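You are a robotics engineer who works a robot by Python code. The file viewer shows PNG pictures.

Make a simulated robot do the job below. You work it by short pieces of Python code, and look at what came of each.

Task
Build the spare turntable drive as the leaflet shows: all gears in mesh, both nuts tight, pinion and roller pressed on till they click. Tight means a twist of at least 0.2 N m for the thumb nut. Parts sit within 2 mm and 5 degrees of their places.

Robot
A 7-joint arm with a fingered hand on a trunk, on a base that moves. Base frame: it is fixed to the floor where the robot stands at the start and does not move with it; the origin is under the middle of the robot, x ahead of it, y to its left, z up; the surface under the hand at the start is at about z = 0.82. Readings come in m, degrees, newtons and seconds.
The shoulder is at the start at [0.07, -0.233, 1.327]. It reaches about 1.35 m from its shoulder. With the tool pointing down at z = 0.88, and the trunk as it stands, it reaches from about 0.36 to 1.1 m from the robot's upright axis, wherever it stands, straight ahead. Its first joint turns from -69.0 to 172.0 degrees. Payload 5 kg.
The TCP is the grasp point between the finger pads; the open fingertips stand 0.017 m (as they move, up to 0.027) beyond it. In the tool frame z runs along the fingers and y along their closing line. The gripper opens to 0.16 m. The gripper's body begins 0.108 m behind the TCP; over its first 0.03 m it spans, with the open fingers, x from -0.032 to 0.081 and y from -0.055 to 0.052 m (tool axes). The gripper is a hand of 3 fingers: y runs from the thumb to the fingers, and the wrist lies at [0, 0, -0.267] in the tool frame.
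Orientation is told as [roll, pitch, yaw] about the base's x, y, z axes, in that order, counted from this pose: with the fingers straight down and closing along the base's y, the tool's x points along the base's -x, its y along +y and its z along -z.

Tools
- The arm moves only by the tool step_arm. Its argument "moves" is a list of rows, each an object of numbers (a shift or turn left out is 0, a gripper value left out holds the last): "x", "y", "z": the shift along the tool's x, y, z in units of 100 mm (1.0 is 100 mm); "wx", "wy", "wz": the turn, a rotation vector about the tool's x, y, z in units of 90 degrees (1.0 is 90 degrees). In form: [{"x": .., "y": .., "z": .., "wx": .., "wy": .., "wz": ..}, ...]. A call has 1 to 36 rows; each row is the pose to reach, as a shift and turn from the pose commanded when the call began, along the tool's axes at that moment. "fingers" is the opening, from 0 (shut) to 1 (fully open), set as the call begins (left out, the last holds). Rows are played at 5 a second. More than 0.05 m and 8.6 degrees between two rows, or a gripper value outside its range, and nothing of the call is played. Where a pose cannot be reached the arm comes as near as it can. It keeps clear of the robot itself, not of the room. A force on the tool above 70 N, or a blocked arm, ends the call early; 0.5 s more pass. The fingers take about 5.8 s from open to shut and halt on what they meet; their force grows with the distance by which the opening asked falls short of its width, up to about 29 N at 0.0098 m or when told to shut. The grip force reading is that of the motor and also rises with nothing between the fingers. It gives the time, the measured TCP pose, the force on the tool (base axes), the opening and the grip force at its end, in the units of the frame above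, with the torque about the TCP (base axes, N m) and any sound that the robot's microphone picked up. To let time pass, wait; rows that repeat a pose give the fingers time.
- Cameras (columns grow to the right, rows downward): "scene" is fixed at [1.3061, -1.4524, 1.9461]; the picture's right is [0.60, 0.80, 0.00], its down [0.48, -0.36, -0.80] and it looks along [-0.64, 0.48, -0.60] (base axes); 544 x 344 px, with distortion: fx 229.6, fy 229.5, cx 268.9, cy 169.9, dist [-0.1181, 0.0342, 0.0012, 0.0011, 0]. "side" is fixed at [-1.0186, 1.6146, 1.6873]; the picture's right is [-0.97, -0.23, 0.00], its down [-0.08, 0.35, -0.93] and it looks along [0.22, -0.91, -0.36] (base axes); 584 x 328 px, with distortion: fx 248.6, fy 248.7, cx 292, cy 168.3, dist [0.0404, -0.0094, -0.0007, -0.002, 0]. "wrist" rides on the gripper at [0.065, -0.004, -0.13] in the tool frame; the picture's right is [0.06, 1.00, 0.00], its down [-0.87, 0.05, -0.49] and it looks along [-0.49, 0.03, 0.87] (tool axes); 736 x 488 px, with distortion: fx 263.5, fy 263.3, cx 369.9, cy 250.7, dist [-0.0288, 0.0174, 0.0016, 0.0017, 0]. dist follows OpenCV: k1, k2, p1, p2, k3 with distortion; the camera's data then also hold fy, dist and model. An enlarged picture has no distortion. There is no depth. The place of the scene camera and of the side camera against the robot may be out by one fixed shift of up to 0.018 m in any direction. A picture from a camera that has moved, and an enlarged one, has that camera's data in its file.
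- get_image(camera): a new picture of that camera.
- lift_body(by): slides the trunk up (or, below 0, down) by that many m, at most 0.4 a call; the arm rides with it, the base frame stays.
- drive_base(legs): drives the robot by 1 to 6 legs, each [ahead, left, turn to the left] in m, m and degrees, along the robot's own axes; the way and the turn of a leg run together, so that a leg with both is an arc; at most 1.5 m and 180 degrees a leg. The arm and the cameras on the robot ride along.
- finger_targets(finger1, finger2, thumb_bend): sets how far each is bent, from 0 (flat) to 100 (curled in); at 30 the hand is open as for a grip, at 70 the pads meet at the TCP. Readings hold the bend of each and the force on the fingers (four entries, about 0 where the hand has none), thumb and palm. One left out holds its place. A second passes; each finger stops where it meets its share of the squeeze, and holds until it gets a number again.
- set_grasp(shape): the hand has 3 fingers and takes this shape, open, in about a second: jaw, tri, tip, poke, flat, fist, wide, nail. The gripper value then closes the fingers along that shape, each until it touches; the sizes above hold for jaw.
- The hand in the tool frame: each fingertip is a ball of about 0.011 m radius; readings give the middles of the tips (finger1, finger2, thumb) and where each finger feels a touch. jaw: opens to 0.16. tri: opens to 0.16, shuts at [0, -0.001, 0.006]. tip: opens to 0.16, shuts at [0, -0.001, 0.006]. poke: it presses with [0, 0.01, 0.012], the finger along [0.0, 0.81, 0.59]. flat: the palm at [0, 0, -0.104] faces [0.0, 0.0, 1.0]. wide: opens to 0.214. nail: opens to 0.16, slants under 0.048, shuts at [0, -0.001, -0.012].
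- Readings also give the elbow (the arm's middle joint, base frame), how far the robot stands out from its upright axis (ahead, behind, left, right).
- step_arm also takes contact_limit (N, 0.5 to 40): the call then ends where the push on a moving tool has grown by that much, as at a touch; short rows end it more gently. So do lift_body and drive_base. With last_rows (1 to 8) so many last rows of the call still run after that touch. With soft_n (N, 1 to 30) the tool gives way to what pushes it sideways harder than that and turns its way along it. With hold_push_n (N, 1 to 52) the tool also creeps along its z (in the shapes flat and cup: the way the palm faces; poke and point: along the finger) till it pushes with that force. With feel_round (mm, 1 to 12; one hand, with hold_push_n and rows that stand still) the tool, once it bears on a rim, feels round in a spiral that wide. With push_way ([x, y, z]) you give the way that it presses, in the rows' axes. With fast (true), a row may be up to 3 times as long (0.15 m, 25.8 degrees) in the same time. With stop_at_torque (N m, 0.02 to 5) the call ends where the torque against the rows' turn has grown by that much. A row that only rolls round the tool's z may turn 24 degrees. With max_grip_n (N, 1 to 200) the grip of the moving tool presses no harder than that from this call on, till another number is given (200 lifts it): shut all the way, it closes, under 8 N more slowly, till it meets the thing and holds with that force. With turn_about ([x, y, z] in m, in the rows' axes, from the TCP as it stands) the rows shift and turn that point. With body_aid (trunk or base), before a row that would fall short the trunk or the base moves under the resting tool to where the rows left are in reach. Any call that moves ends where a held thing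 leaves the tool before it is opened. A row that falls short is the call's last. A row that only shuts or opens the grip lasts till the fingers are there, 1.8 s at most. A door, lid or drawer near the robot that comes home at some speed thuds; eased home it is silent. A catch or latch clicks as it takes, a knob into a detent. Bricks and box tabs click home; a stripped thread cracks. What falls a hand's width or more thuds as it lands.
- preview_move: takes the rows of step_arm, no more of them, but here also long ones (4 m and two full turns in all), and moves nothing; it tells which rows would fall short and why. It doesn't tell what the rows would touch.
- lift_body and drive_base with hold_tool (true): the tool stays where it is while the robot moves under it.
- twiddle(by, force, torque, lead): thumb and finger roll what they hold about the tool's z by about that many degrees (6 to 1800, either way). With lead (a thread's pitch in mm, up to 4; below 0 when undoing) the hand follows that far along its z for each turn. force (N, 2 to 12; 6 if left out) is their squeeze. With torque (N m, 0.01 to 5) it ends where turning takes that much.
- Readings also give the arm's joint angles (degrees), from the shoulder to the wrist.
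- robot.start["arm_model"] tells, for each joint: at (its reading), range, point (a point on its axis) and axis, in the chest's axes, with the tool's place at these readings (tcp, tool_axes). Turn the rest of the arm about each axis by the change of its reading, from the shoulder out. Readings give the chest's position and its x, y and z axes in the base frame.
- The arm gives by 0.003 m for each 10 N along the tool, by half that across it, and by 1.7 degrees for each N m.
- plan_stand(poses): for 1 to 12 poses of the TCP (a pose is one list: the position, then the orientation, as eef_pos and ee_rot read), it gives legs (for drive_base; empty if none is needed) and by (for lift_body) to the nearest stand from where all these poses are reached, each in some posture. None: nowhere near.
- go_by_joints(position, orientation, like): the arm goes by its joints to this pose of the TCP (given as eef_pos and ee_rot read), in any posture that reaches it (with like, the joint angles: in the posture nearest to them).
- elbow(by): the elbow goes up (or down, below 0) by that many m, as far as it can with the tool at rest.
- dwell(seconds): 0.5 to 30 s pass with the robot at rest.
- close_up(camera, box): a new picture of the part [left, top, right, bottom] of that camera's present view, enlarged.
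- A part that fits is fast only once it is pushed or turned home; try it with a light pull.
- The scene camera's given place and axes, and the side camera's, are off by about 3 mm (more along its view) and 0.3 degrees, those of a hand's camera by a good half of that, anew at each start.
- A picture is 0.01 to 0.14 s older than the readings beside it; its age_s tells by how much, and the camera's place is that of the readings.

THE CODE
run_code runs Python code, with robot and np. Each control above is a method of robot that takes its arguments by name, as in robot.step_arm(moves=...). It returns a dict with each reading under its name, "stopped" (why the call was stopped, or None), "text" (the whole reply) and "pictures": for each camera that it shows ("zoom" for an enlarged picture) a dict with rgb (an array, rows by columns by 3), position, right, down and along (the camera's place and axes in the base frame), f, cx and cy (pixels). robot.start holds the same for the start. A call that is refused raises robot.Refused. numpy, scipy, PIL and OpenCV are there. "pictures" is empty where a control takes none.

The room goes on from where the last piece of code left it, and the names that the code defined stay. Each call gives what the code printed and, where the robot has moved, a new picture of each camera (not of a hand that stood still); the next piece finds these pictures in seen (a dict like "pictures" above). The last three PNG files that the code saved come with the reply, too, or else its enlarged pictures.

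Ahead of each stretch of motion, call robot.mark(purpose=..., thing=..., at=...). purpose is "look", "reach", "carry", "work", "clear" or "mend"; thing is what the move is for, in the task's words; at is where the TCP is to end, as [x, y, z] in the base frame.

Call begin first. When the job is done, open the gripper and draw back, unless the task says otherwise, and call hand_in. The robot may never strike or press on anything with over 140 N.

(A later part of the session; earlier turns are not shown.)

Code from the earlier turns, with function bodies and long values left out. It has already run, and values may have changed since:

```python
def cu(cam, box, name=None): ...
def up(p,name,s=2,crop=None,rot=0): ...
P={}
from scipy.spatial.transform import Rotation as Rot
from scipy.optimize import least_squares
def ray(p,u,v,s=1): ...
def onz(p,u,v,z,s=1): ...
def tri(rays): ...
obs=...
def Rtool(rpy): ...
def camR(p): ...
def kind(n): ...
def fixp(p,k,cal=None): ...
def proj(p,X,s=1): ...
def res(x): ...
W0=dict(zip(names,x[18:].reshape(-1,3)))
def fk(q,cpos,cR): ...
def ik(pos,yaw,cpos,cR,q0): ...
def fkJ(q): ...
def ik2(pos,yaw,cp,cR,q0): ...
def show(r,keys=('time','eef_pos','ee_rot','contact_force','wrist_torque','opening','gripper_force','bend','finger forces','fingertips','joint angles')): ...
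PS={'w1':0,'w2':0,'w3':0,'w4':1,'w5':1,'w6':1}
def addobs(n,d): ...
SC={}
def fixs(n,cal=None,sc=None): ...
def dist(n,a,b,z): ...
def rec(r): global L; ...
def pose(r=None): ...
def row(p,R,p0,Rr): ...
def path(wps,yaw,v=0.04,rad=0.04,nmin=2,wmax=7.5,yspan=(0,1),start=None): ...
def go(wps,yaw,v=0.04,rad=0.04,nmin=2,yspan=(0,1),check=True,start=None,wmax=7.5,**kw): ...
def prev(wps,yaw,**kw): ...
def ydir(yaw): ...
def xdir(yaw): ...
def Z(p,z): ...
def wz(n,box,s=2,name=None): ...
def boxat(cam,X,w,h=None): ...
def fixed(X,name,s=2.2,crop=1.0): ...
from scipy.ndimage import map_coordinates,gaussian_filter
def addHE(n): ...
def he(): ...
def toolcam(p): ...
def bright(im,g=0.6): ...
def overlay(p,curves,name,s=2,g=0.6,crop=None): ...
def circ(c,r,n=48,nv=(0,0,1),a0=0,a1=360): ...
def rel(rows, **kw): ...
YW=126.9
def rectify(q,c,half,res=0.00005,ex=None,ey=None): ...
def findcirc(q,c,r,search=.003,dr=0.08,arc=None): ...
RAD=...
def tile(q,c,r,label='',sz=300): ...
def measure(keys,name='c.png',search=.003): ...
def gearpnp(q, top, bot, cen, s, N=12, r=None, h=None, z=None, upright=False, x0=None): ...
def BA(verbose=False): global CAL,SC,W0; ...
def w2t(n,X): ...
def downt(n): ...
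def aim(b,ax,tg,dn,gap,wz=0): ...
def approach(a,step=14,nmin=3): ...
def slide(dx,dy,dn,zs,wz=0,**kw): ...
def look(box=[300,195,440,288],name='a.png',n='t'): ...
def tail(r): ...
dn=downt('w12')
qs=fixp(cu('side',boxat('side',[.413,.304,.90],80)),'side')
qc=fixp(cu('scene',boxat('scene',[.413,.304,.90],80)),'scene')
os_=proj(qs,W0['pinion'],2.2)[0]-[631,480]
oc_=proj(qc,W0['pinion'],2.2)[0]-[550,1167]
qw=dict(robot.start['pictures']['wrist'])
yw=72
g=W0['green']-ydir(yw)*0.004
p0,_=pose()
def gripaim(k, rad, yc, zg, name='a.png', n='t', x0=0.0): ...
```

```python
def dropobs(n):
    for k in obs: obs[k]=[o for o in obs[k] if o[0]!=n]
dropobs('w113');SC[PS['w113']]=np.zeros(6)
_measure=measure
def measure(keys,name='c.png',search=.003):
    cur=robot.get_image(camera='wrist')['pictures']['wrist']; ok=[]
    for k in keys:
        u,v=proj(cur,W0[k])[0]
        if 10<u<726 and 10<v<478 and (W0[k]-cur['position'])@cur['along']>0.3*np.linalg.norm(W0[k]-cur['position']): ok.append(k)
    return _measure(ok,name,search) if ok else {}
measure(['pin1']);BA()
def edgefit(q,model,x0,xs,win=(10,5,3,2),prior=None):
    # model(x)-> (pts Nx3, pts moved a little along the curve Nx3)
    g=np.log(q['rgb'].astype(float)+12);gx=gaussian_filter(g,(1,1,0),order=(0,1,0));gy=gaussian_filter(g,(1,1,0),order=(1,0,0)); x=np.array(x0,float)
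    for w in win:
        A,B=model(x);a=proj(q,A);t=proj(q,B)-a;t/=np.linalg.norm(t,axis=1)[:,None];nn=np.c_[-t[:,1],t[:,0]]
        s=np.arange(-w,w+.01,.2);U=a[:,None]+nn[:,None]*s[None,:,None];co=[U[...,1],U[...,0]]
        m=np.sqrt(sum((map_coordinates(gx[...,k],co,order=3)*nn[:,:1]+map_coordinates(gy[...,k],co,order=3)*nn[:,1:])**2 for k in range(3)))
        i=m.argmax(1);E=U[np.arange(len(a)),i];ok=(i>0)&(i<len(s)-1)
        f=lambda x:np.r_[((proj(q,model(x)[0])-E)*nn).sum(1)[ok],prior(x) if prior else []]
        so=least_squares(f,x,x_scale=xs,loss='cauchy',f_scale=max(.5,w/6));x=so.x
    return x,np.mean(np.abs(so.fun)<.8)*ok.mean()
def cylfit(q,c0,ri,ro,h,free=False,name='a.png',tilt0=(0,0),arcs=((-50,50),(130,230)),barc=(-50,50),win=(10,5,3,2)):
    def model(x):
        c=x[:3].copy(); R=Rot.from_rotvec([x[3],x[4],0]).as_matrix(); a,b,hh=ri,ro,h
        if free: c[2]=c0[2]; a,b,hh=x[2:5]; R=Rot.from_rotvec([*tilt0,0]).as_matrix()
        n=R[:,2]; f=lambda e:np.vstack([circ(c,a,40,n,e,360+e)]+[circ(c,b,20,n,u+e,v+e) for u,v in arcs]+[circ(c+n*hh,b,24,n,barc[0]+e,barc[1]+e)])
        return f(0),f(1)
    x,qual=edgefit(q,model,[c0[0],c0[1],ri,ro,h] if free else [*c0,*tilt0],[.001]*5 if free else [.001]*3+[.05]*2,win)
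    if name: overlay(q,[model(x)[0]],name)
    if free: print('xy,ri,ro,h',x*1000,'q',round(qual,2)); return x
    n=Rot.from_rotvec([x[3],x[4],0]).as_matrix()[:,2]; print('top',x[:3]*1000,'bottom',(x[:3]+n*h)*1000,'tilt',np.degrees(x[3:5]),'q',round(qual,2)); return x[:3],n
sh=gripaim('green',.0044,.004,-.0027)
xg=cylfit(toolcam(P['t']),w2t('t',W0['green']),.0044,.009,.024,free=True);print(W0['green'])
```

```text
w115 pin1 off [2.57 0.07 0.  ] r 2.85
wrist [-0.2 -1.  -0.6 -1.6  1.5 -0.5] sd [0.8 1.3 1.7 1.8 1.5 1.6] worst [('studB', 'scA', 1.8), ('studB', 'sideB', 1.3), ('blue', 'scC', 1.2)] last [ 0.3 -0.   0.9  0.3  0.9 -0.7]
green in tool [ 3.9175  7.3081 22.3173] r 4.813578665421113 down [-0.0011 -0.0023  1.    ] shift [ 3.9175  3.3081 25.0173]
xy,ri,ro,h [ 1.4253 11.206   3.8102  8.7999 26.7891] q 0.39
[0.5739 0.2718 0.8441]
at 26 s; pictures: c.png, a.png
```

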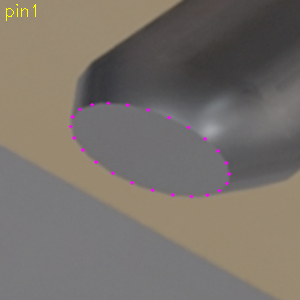

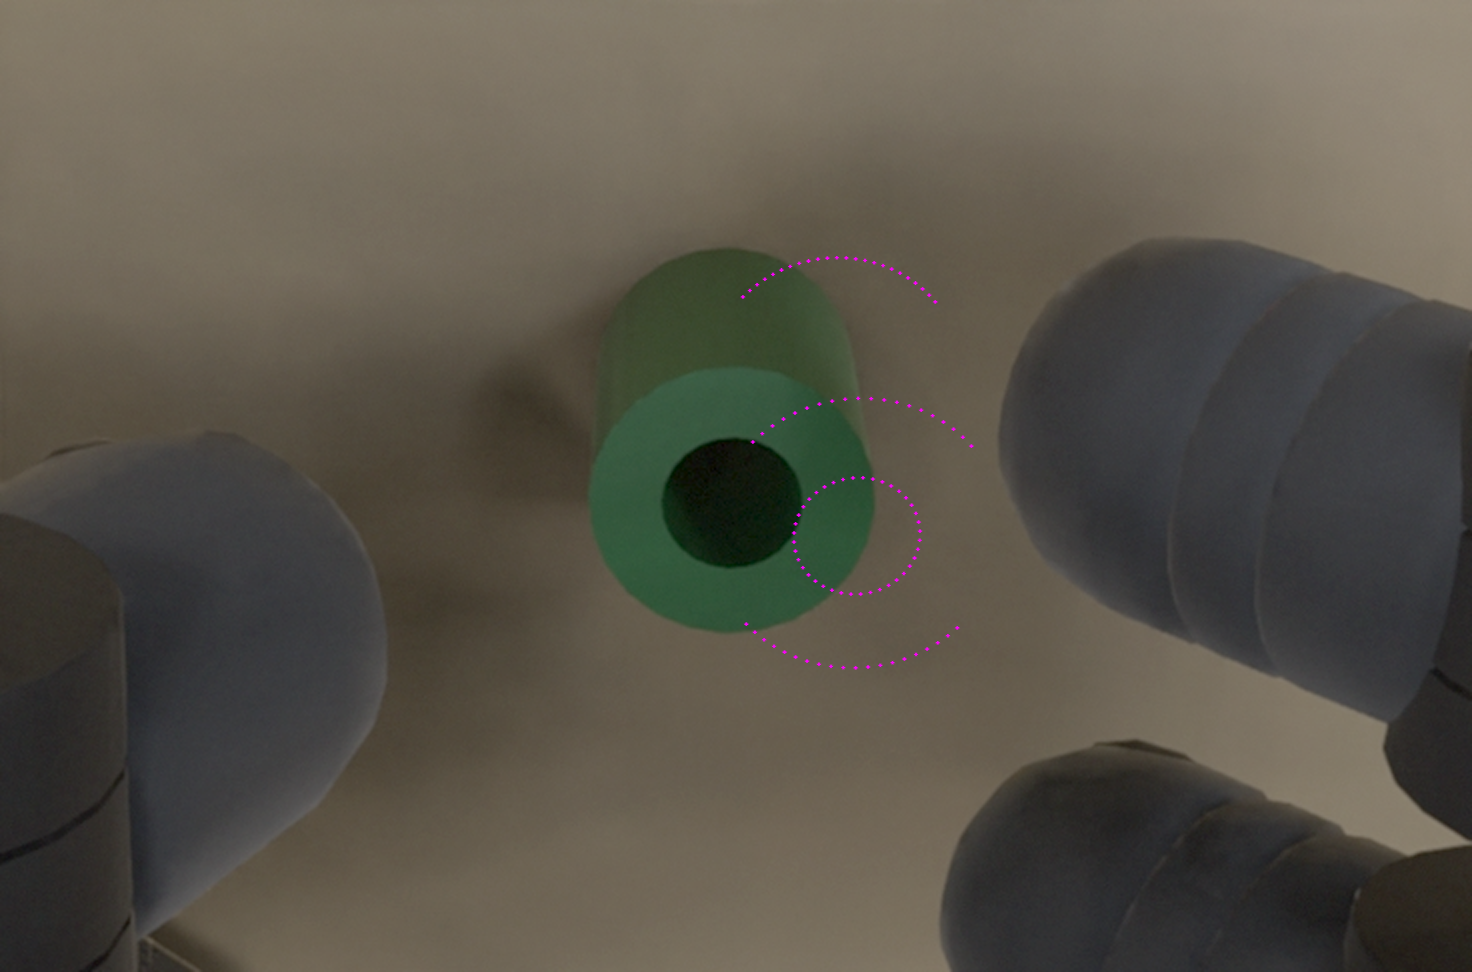

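```python
def kind(n): return 'wrist' if (n[0]=='w' or n in PS) else ('side' if n.startswith('side') else 'scene')
sh=gripaim('green',.0044,.004,-.0027)
xg=cylfit(toolcam(P['t']),w2t('t',W0['green']),.0044,.009,.024,free=True);print(W0['green'],he()[0])
```

```text
green in tool [ 0.4014  3.8526 28.7861] r 4.363821460575562 down [ 0.0002 -0.003   1.    ] shift [ 0.4014 -0.1474 31.4861]
xy,ri,ro,h [ 0.4251  3.8385  4.3673  8.9225 23.7141] q 1.0
[0.5739 0.2718 0.8441] [ 0.0664 -0.004  -0.1306]
at 26 s; pictures: a.png
```

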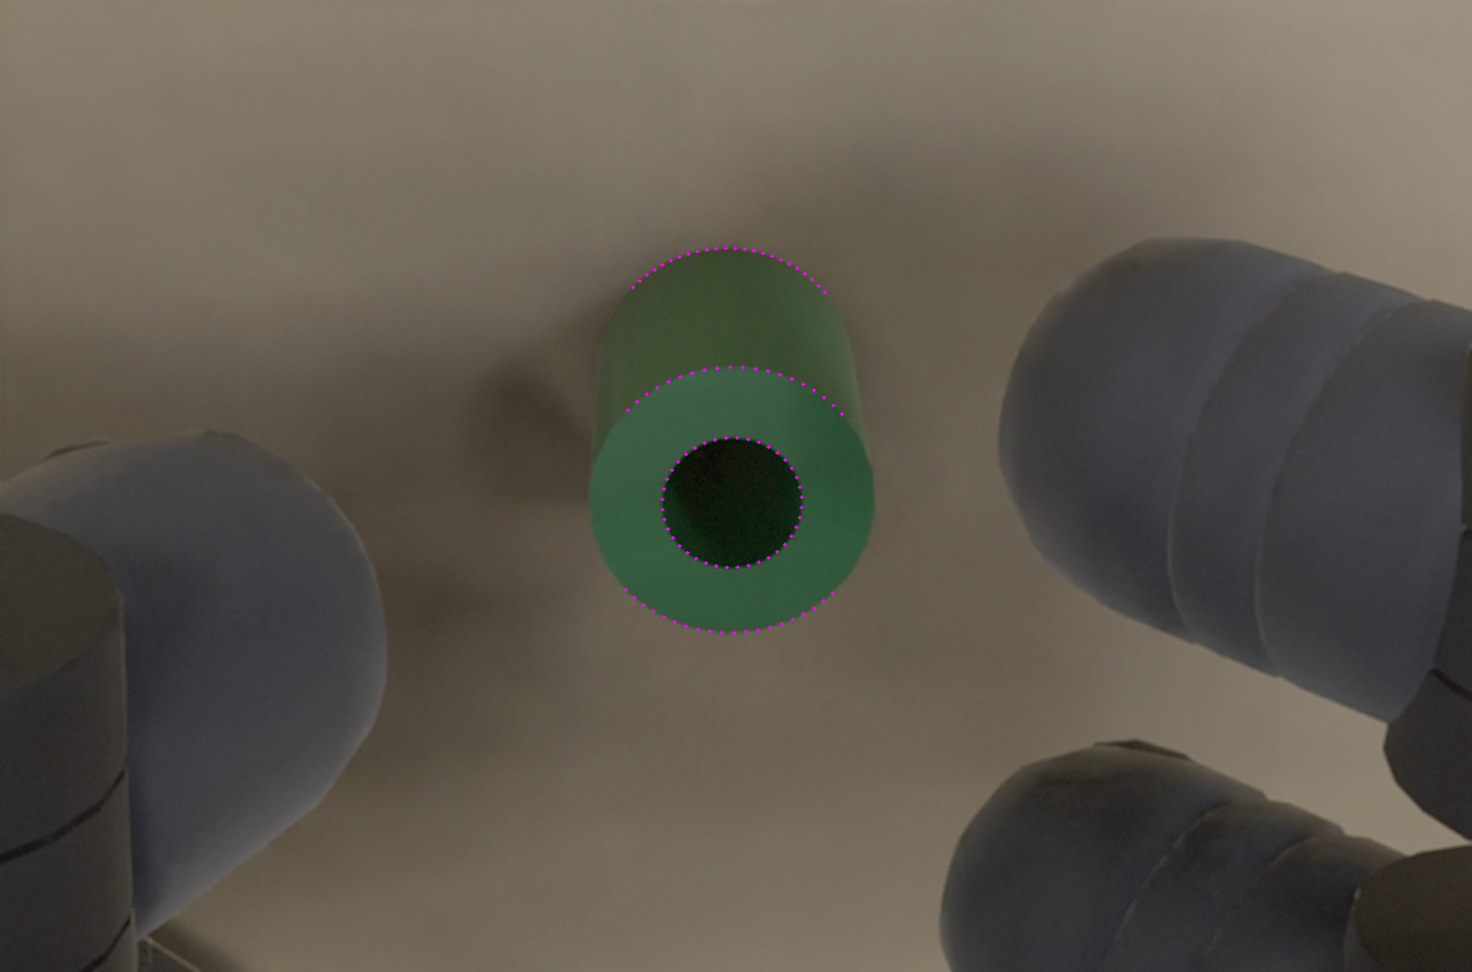

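```python
GREEN=tuple(xg[2:5])
r=rel(approach(np.r_[sh,0,0,0],step=12),fingers=0.024/0.16)
def held(dims,guess,name='a.png',search=.003,**kw):
    wz('t',[300,195,440,288]);q=toolcam(P['t']);c,_=findcirc(q,np.array(guess),dims[0],search);return cylfit(q,c,*dims,name=name,**kw)
c,n=held(GREEN,[0,.004,-.0027],name=None)
if abs(c[0])<.002 and abs(c[1]-.004)<.002:
    r=rel([[c[0]*1000,(c[1]-.004)*1000,0]],fingers=0,max_grip_n=8)
    c,n=held(GREEN,[0,.004,-.0027])
```

```text
time=27.1 | eef_pos=[0.5775, 0.2707, 0.8396] | ee_rot=[-0.1, 0.1, 72.2] | contact_force=[0.3, -0.3, 0.2] | wrist_torque=[-0.03, -0.04, 0.02] | opening=0.0228 | gripper_force=0.2 | bend=[64.0, 64.0, 64.0] | finger forces=[0.0, 0.2, 0.0, 0.0, 0.0, 0.1] | fingertips=[[0.0146, 0.0219, 0.0063], [-0.0149, 0.023, 0.0056], [0.0002, -0.0231, 0.0047]] | joint angles=[-44.8, 120.3, 7.8, 114.9, -44.8, 3.4, 45.8] | stopped= None
   extra {"joints allow a turn about the tool's z of": [130.0, -230.0]}
top [ 0.7279  4.3659 -4.0381] bottom [ 0.7152  4.3032 19.6759] tilt [ 0.1516 -0.0308] q 0.99
time=28.6 | eef_pos=[0.5769, 0.2701, 0.8399] | ee_rot=[0.0, 0.0, 72.2] | contact_force=[0.0, 0.2, 0.3] | wrist_torque=[0.01, 0.04, 0.0] | opening=0.0052 | gripper_force=7.9 | bend=[71.0, 69.0, 69.0] | finger forces=[3.3, 6.2, 0.1, 0.0, 5.8, 0.0] | fingertips=[[0.0147, 0.009, 0.0051], [-0.0155, 0.0131, 0.0058], [-0.0008, -0.0125, 0.0042]] | joint angles=[-44.6, 120.2, 7.7, 115.1, -44.9, 3.4, 45.8] | stopped= None
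   extra {'touch': [[0.0068, 0.0075, 0.0049], [-0.0068, 0.0089, 0.0064], [-0.0023, -0.0029, 0.0046]], "joints allow a turn about the tool's z of": [130.0, -230.0]}
top [-1.596   6.3018 -2.7743] bottom [-1.7339  4.762  20.8893] tilt [ 3.7229 -0.3333] q 0.83
at 29 s; pictures: scene, wrist, side, a.png
```

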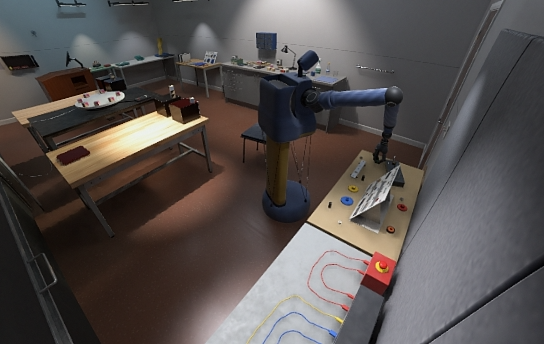

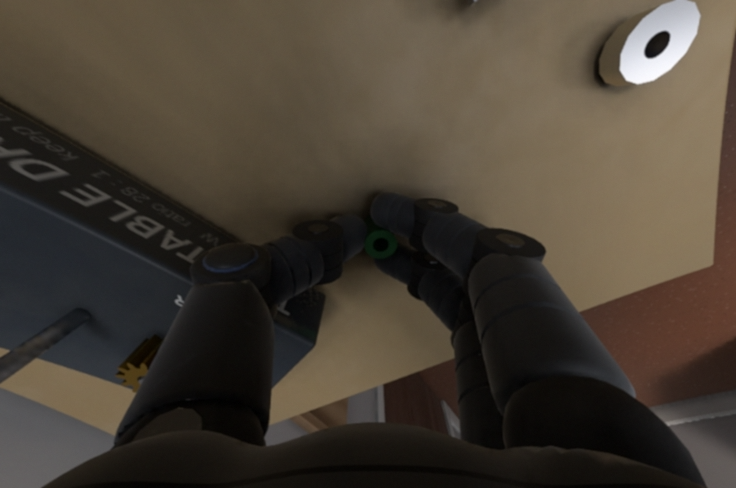

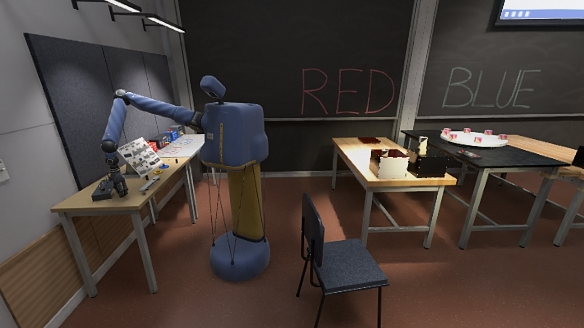

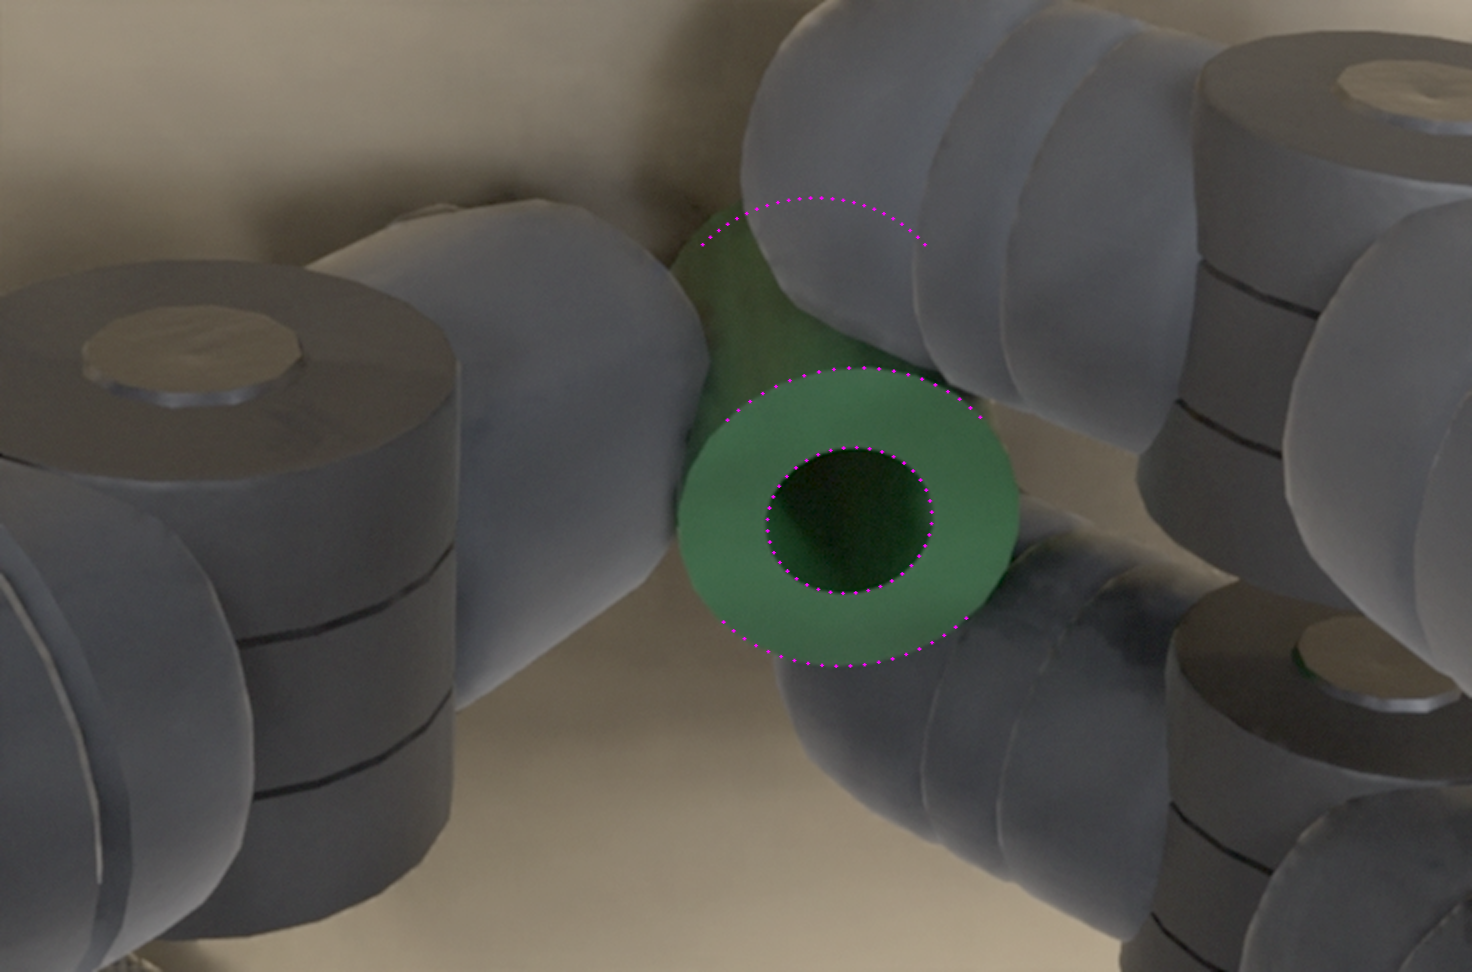

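```python
tg=W0['pin3']-ydir(YW)*0.003
robot.mark(purpose='carry',thing='green sleeve',at=Z(tg,.892).tolist())
p0,Rr=pose()
r=go([Z(p0,.95),Z(tg*.6+p0*.4,.985),Z(tg,.975)],YW,rad=[.05,.07],yspan=(.2,.95))
c,n=held(GREEN,[-.0016,.006,-.0027],barc=(-68,-22),tilt0=(.13,0),arcs=((-80,80),(100,260)))
M=measure(['pin3','pin2','pin1','studB','brH2','brH3','brH1']);BA();addHE('t')
print('pin in tool',w2t('t',W0['pin3'])*1000,downt('t'))
```

```text
time=31.7 | eef_pos=[0.7936, 0.1777, 0.9759] | ee_rot=[-0.1, -0.1, 126.7] | contact_force=[0.0, -0.2, 0.2] | wrist_torque=[0.06, -0.04, -0.01] | opening=0.005 | gripper_force=7.8 | bend=[70.0, 69.0, 69.0] | finger forces=[4.0, 7.7, 0.1, 0.0, 6.0, 0.1] | fingertips=[[0.0154, 0.0097, 0.0057], [-0.0155, 0.0131, 0.0058], [-0.0008, -0.0125, 0.0042]] | joint angles=[-14.7, 122.1, -22.8, 101.7, -45.5, 22.7, -31.0] | stopped= None
   extra {'touch': [[0.0068, 0.008, 0.0067], [-0.0085, 0.0096, 0.0061], [-0.0025, -0.0042, 0.0053]], "joints allow a turn about the tool's z of": [210.0, -160.0]}
top [-0.6311  6.0264 -4.5038] bottom [-0.1905  4.398  19.1502] tilt [3.9378 1.0654] q 0.97
w116 pin3 off [0.12 1.1  0.  ] r 2.78
w117 pin2 off [0.15 1.43 0.  ] r 2.82
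w118 pin1 off [0.28 1.33 0.  ] r 2.87
w119 studB off [0.25 1.57 0.  ] r 3.03
w120 brH2 off [0.9  2.23 0.  ] r 4.55
w121 brH3 off [0.84 2.22 0.  ] r 4.56
w122 brH1 off [ 0.28 -2.81  0.  ] r 4.47
wrist [ 0.3 -0.9 -0.6 -1.9  1.8 -1.3] sd [0.7 1.2 1.6 1.6 1.4 1.5] worst [('brH1', 'w122', 32.0), ('studB', 'scA', 1.8), ('brH2', 'w120', 1.4)] last [ 0.4 -0.4 -0.7  0.3  0.6  0. ]
pin in tool [-2.1583  4.0749 57.4077] [ 0.0037 -0.0002  1.    ]
at 32 s; pictures: scene, wrist, side, a.png, c.png
```

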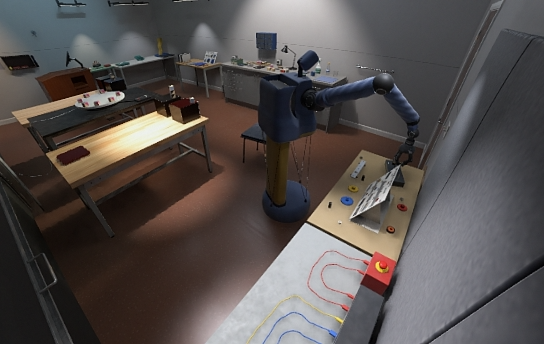

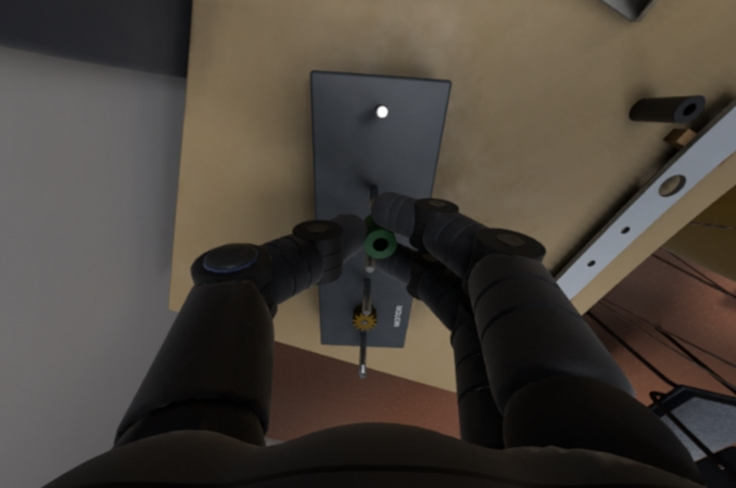

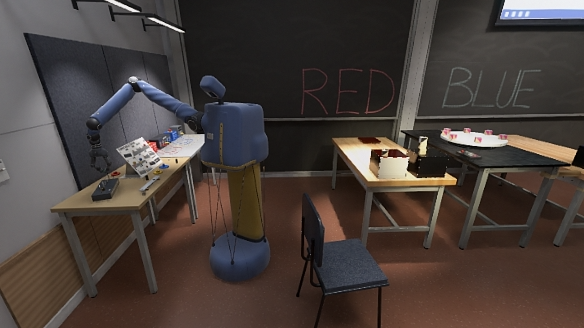

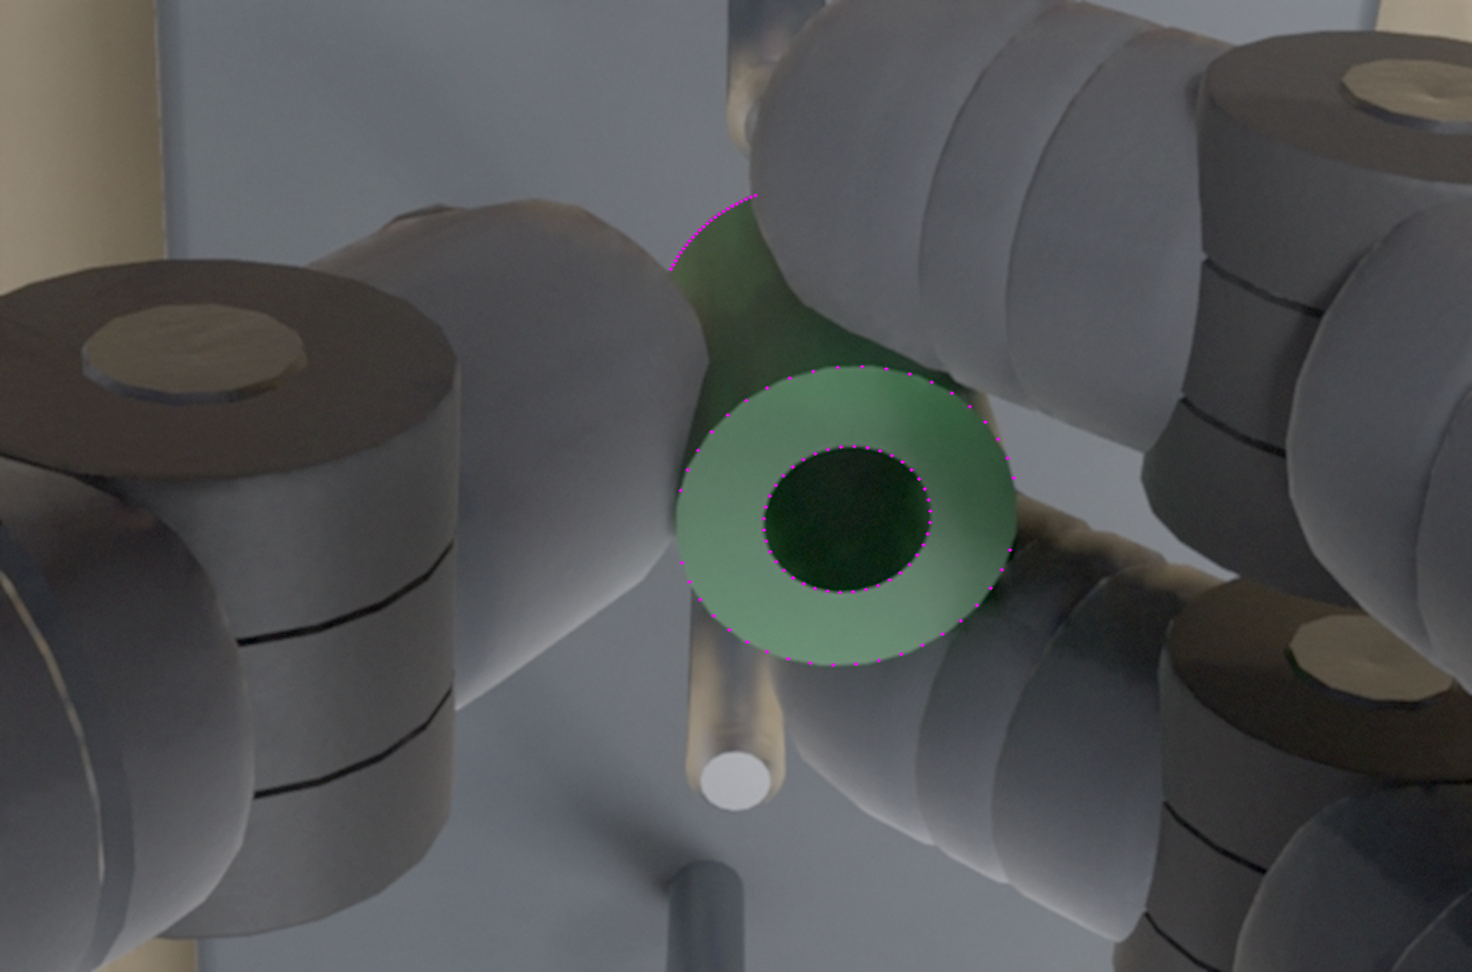

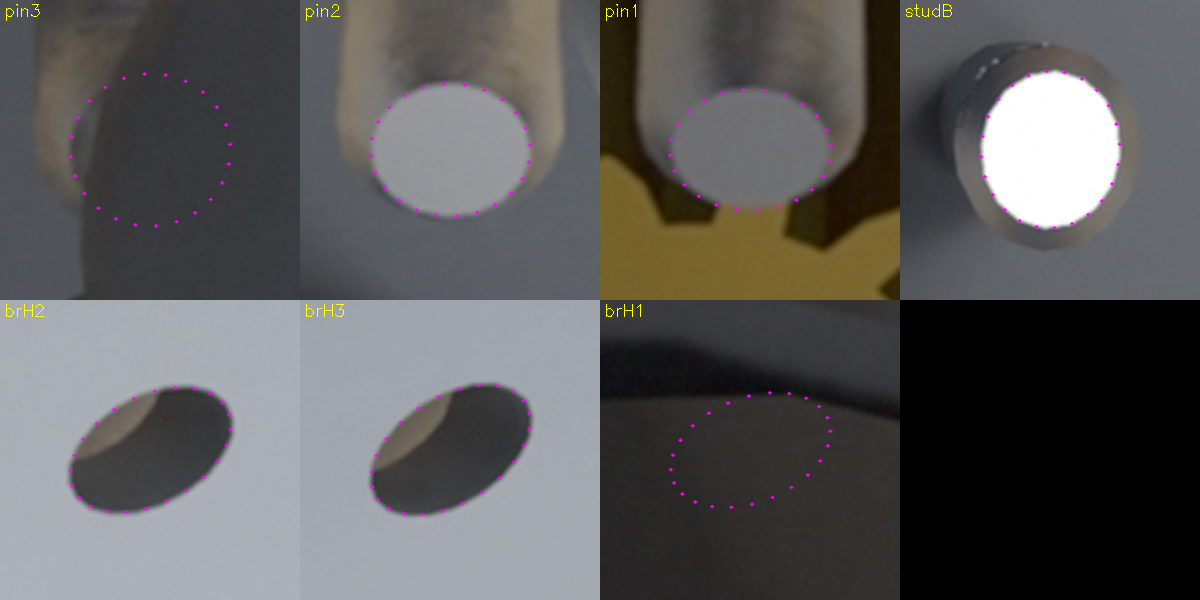

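```python
dropobs('w122');RAD['brH4']=.0118
M=measure(['studA','spacerL','brH4'],'b.png');BA()
def layout():
    u=(W0['studB']-W0['studA']);u[2]=0;u/=np.linalg.norm(u);v=np.cross([0,0,1],u);print(np.degrees(np.arctan2(u[1],u[0]))+180,{k:(round(1000*(W0[k]-W0['studA'])@u,2).item(),round(1000*(W0[k]-W0['studA'])@v,2).item(),round(1000*W0[k][2],1).item()) for k in ('studA','motor','pin1','pin2','pin3','studB')})
    print([round(1000*np.linalg.norm(W0['brH%d'%i]-W0['brH1']),2).item() for i in range(2,6)])
layout()
kwg=dict(barc=(-68,-24),tilt0=(.07,0),arcs=((-80,80),(100,260)))
c,n=held(GREEN,c,**kwg)
a=aim(c+n*GREEN[2],n,w2t('t',W0['pin3']),downt('t'),.003);print(a)
r=rel(approach(a,step=12))
M=measure(['pin2','pin1','studB','studA']);BA()
c,n=held(GREEN,c,**kwg);dn=downt('t')
a=aim(c+n*GREEN[2],n,w2t('t',W0['pin3']),dn,0);print(a)
```

```text
w123 studA off [-0.16  0.45  0.  ] r 3.05
w124 spacerL off [0.51 0.72 0.  ] r 4.32
w125 brH4 off [0.49 0.64 0.  ] r 11.64
wrist [ 0.  -0.6 -0.5 -0.8  2.3 -0.8] sd [0.7 1.1 1.6 1.4 1.4 1.4] worst [('studB', 'scA', 1.8), ('studB', 'sideB', 1.3), ('blue', 'scC', 1.2)] last [ 0.3 -0.2 -0.7  1.2  1.7 -0.1]
126.8714905407494 {'studA': (0.0, 0.0, 929.3), 'motor': (38.66, 0.11, 889.2), 'pin1': (83.0, 0.04, 921.5), 'pin2': (131.68, 0.03, 921.5), 'pin3': (186.13, -0.06, 918.2), 'studB': (250.34, -0.0, 929.2)}
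[82.48, 130.99, 185.43, 249.62]
top [-1.0635  6.2537 -4.4829] bottom [-0.5968  4.6595 19.1729] tilt [3.8549 1.1286] q 0.97
[-1.3632 -1.9375 35.7506  0.0096 -3.7952 -0.9685]
time=32.9 | eef_pos=[0.7935, 0.181, 0.94] | ee_rot=[3.6, -0.9, 126.8] | contact_force=[0.3, 0.1, 0.1] | wrist_torque=[0.0, 0.02, 0.0] | opening=0.0045 | gripper_force=8.2 | bend=[70.0, 69.0, 69.0] | finger forces=[4.0, 7.8, 0.1, 0.0, 6.2, 0.1] | fingertips=[[0.0154, 0.0097, 0.0057], [-0.0155, 0.0131, 0.0058], [-0.0008, -0.0125, 0.0042]] | joint angles=[-20.8, 120.1, -19.3, 98.1, -45.5, 25.4, -32.2] | stopped= None
   extra {'touch': [[0.0066, 0.0079, 0.0053], [-0.0089, 0.0091, 0.0057], [-0.0024, -0.0042, 0.0055]], "joints allow a turn about the tool's z of": [210.0, -160.0]}
w126 pin2 off [-0.44 -0.29  0.  ] r 2.82
w127 pin1 off [-0.5  -0.25  0.  ] r 2.85
w128 studB off [-0.32 -0.57  0.  ] r 3.03
w129 studA off [-0.67  0.16  0.  ] r 3.05
wrist [-0.1 -0.6 -0.6 -0.6  2.2 -0.6] sd [0.7 1.1 1.6 1.3 1.4 1.3] worst [('studB', 'scA', 1.9), ('studB', 'sideB', 1.3), ('leafBR', 'sideA', 1.2)] last [-0.3  0.1  0.2  0.3 -0.  -0.5]
top [-0.9864  6.0975 -4.5417] bottom [-0.4773  4.5097 19.1137] tilt [3.8395 1.231 ] q 0.98
[ 0.9324 -1.1513  2.7381 -0.009  -0.188  -0.194 ]
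at 33 s; pictures: scene, wrist, side, b.png, c.png, a.png
```

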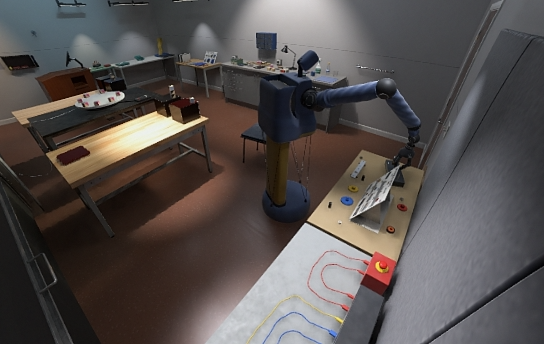

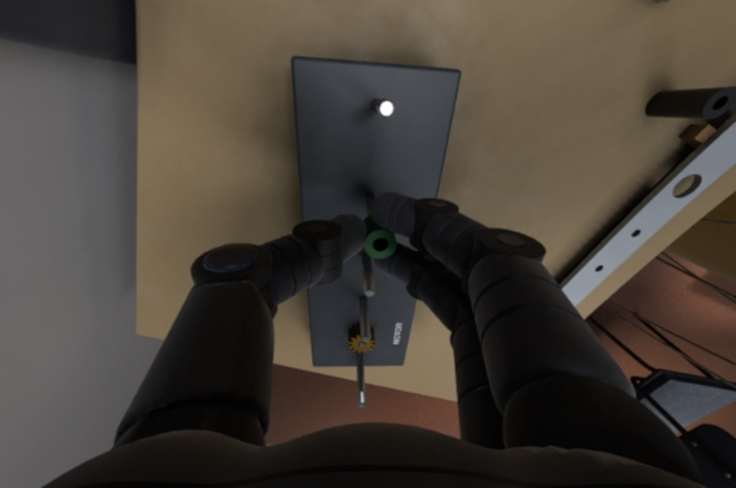

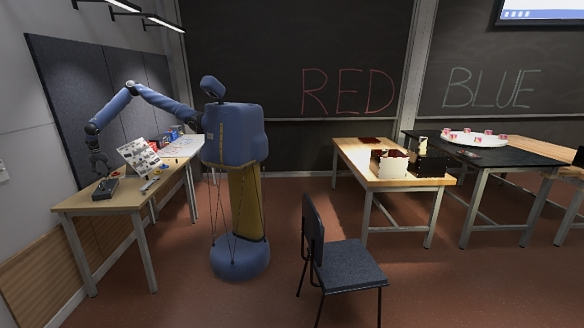

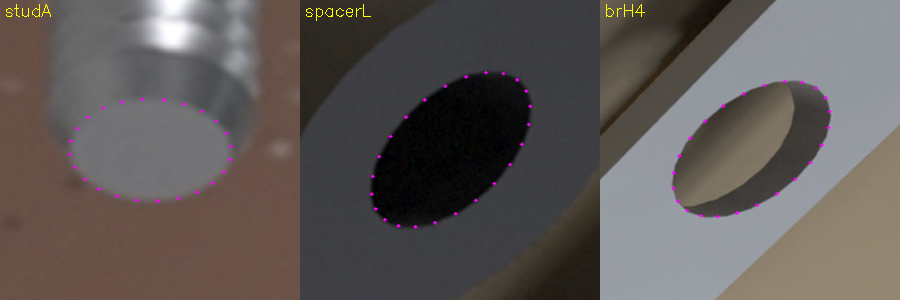

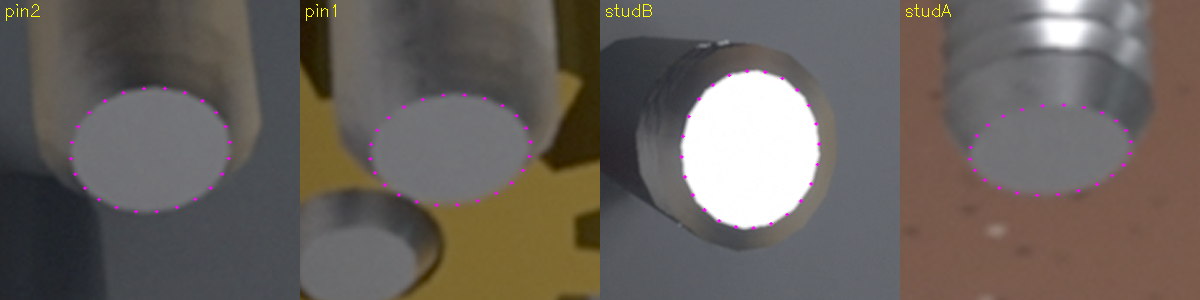

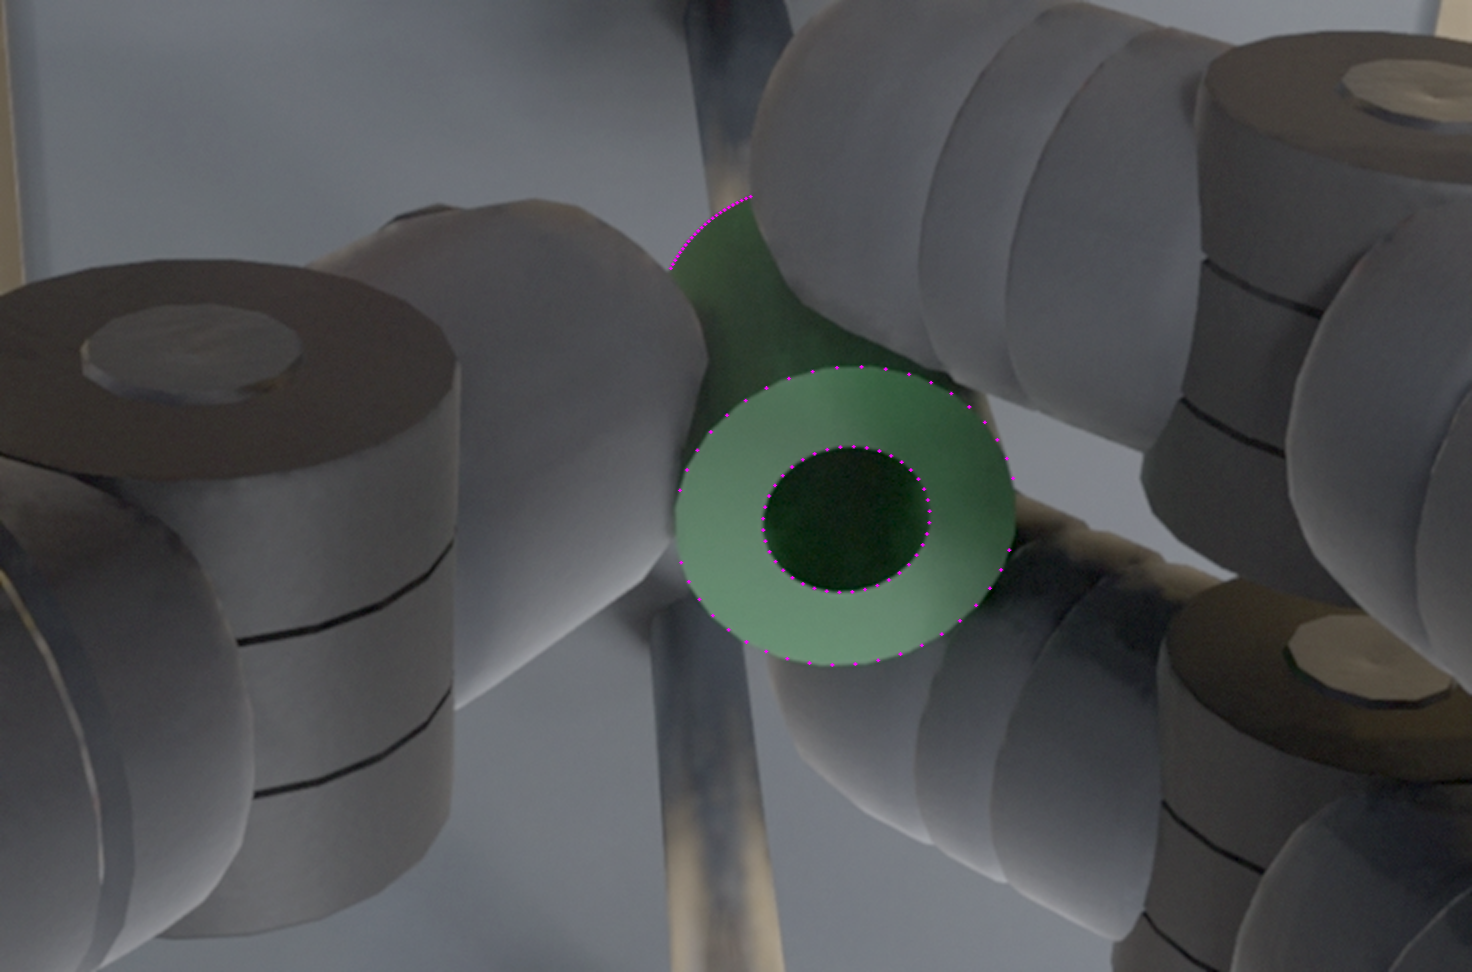

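```python
def insert(a,dn,depth,k=.85,lim=5,tailz=(3,1.2,0),wz=0,**kw):
    g=a[2]; dx=(a[0]-dn[0]*g)*k; dy=(a[1]-dn[1]*g)*k
    zs=[g*.3,g-.3,g+1.5,g+3.5,g+6.5]; zs=[z for z in zs if z<g+depth-tailz[0]]
    while zs[-1]+5<g+depth-tailz[0]: zs.append(zs[-1]+5)
    zs+=[g+depth-t for t in tailz]
    return slide(dx,dy,dn,zs,wz=wz,contact_limit=lim,**kw)
r=insert(a,dn,46.5)
look();fixed(Z(W0['pin3'],.89),'b.png',crop=.5)
```

```text
time=35.7 | eef_pos=[0.7952, 0.1813, 0.9063] | ee_rot=[3.6, -0.9, 126.9] | contact_force=[1.2, -2.8, -0.9] | wrist_torque=[-0.01, 0.03, 0.03] | opening=0.0044 | gripper_force=8.0 | bend=[70.0, 69.0, 69.0] | finger forces=[5.3, 7.6, 0.0, 0.1, 6.0, 0.1] | fingertips=[[0.0154, 0.0097, 0.0057], [-0.0155, 0.0131, 0.0058], [-0.0008, -0.0125, 0.0042]] | joint angles=[-24.5, 118.3, -17.3, 97.1, -44.4, 23.6, -32.3] | stopped= stopped in row 12: the force on the tool changed by as much as was asked; the commanded pose now lies on the row's line, as far along as the tool got
   extra {'touch': [[0.0072, 0.0096, 0.0063], [-0.0081, 0.0096, 0.0057], [-0.002, -0.0041, 0.0045]], "joints allow a turn about the tool's z of": [210.0, -170.0], 'stopped in row 12': "the force on the tool changed by as much as was asked; the commanded pose now lies on the row's line, as far along as the tool got"}
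at 36 s; pictures: scene, wrist, side, a.png, b.png
```

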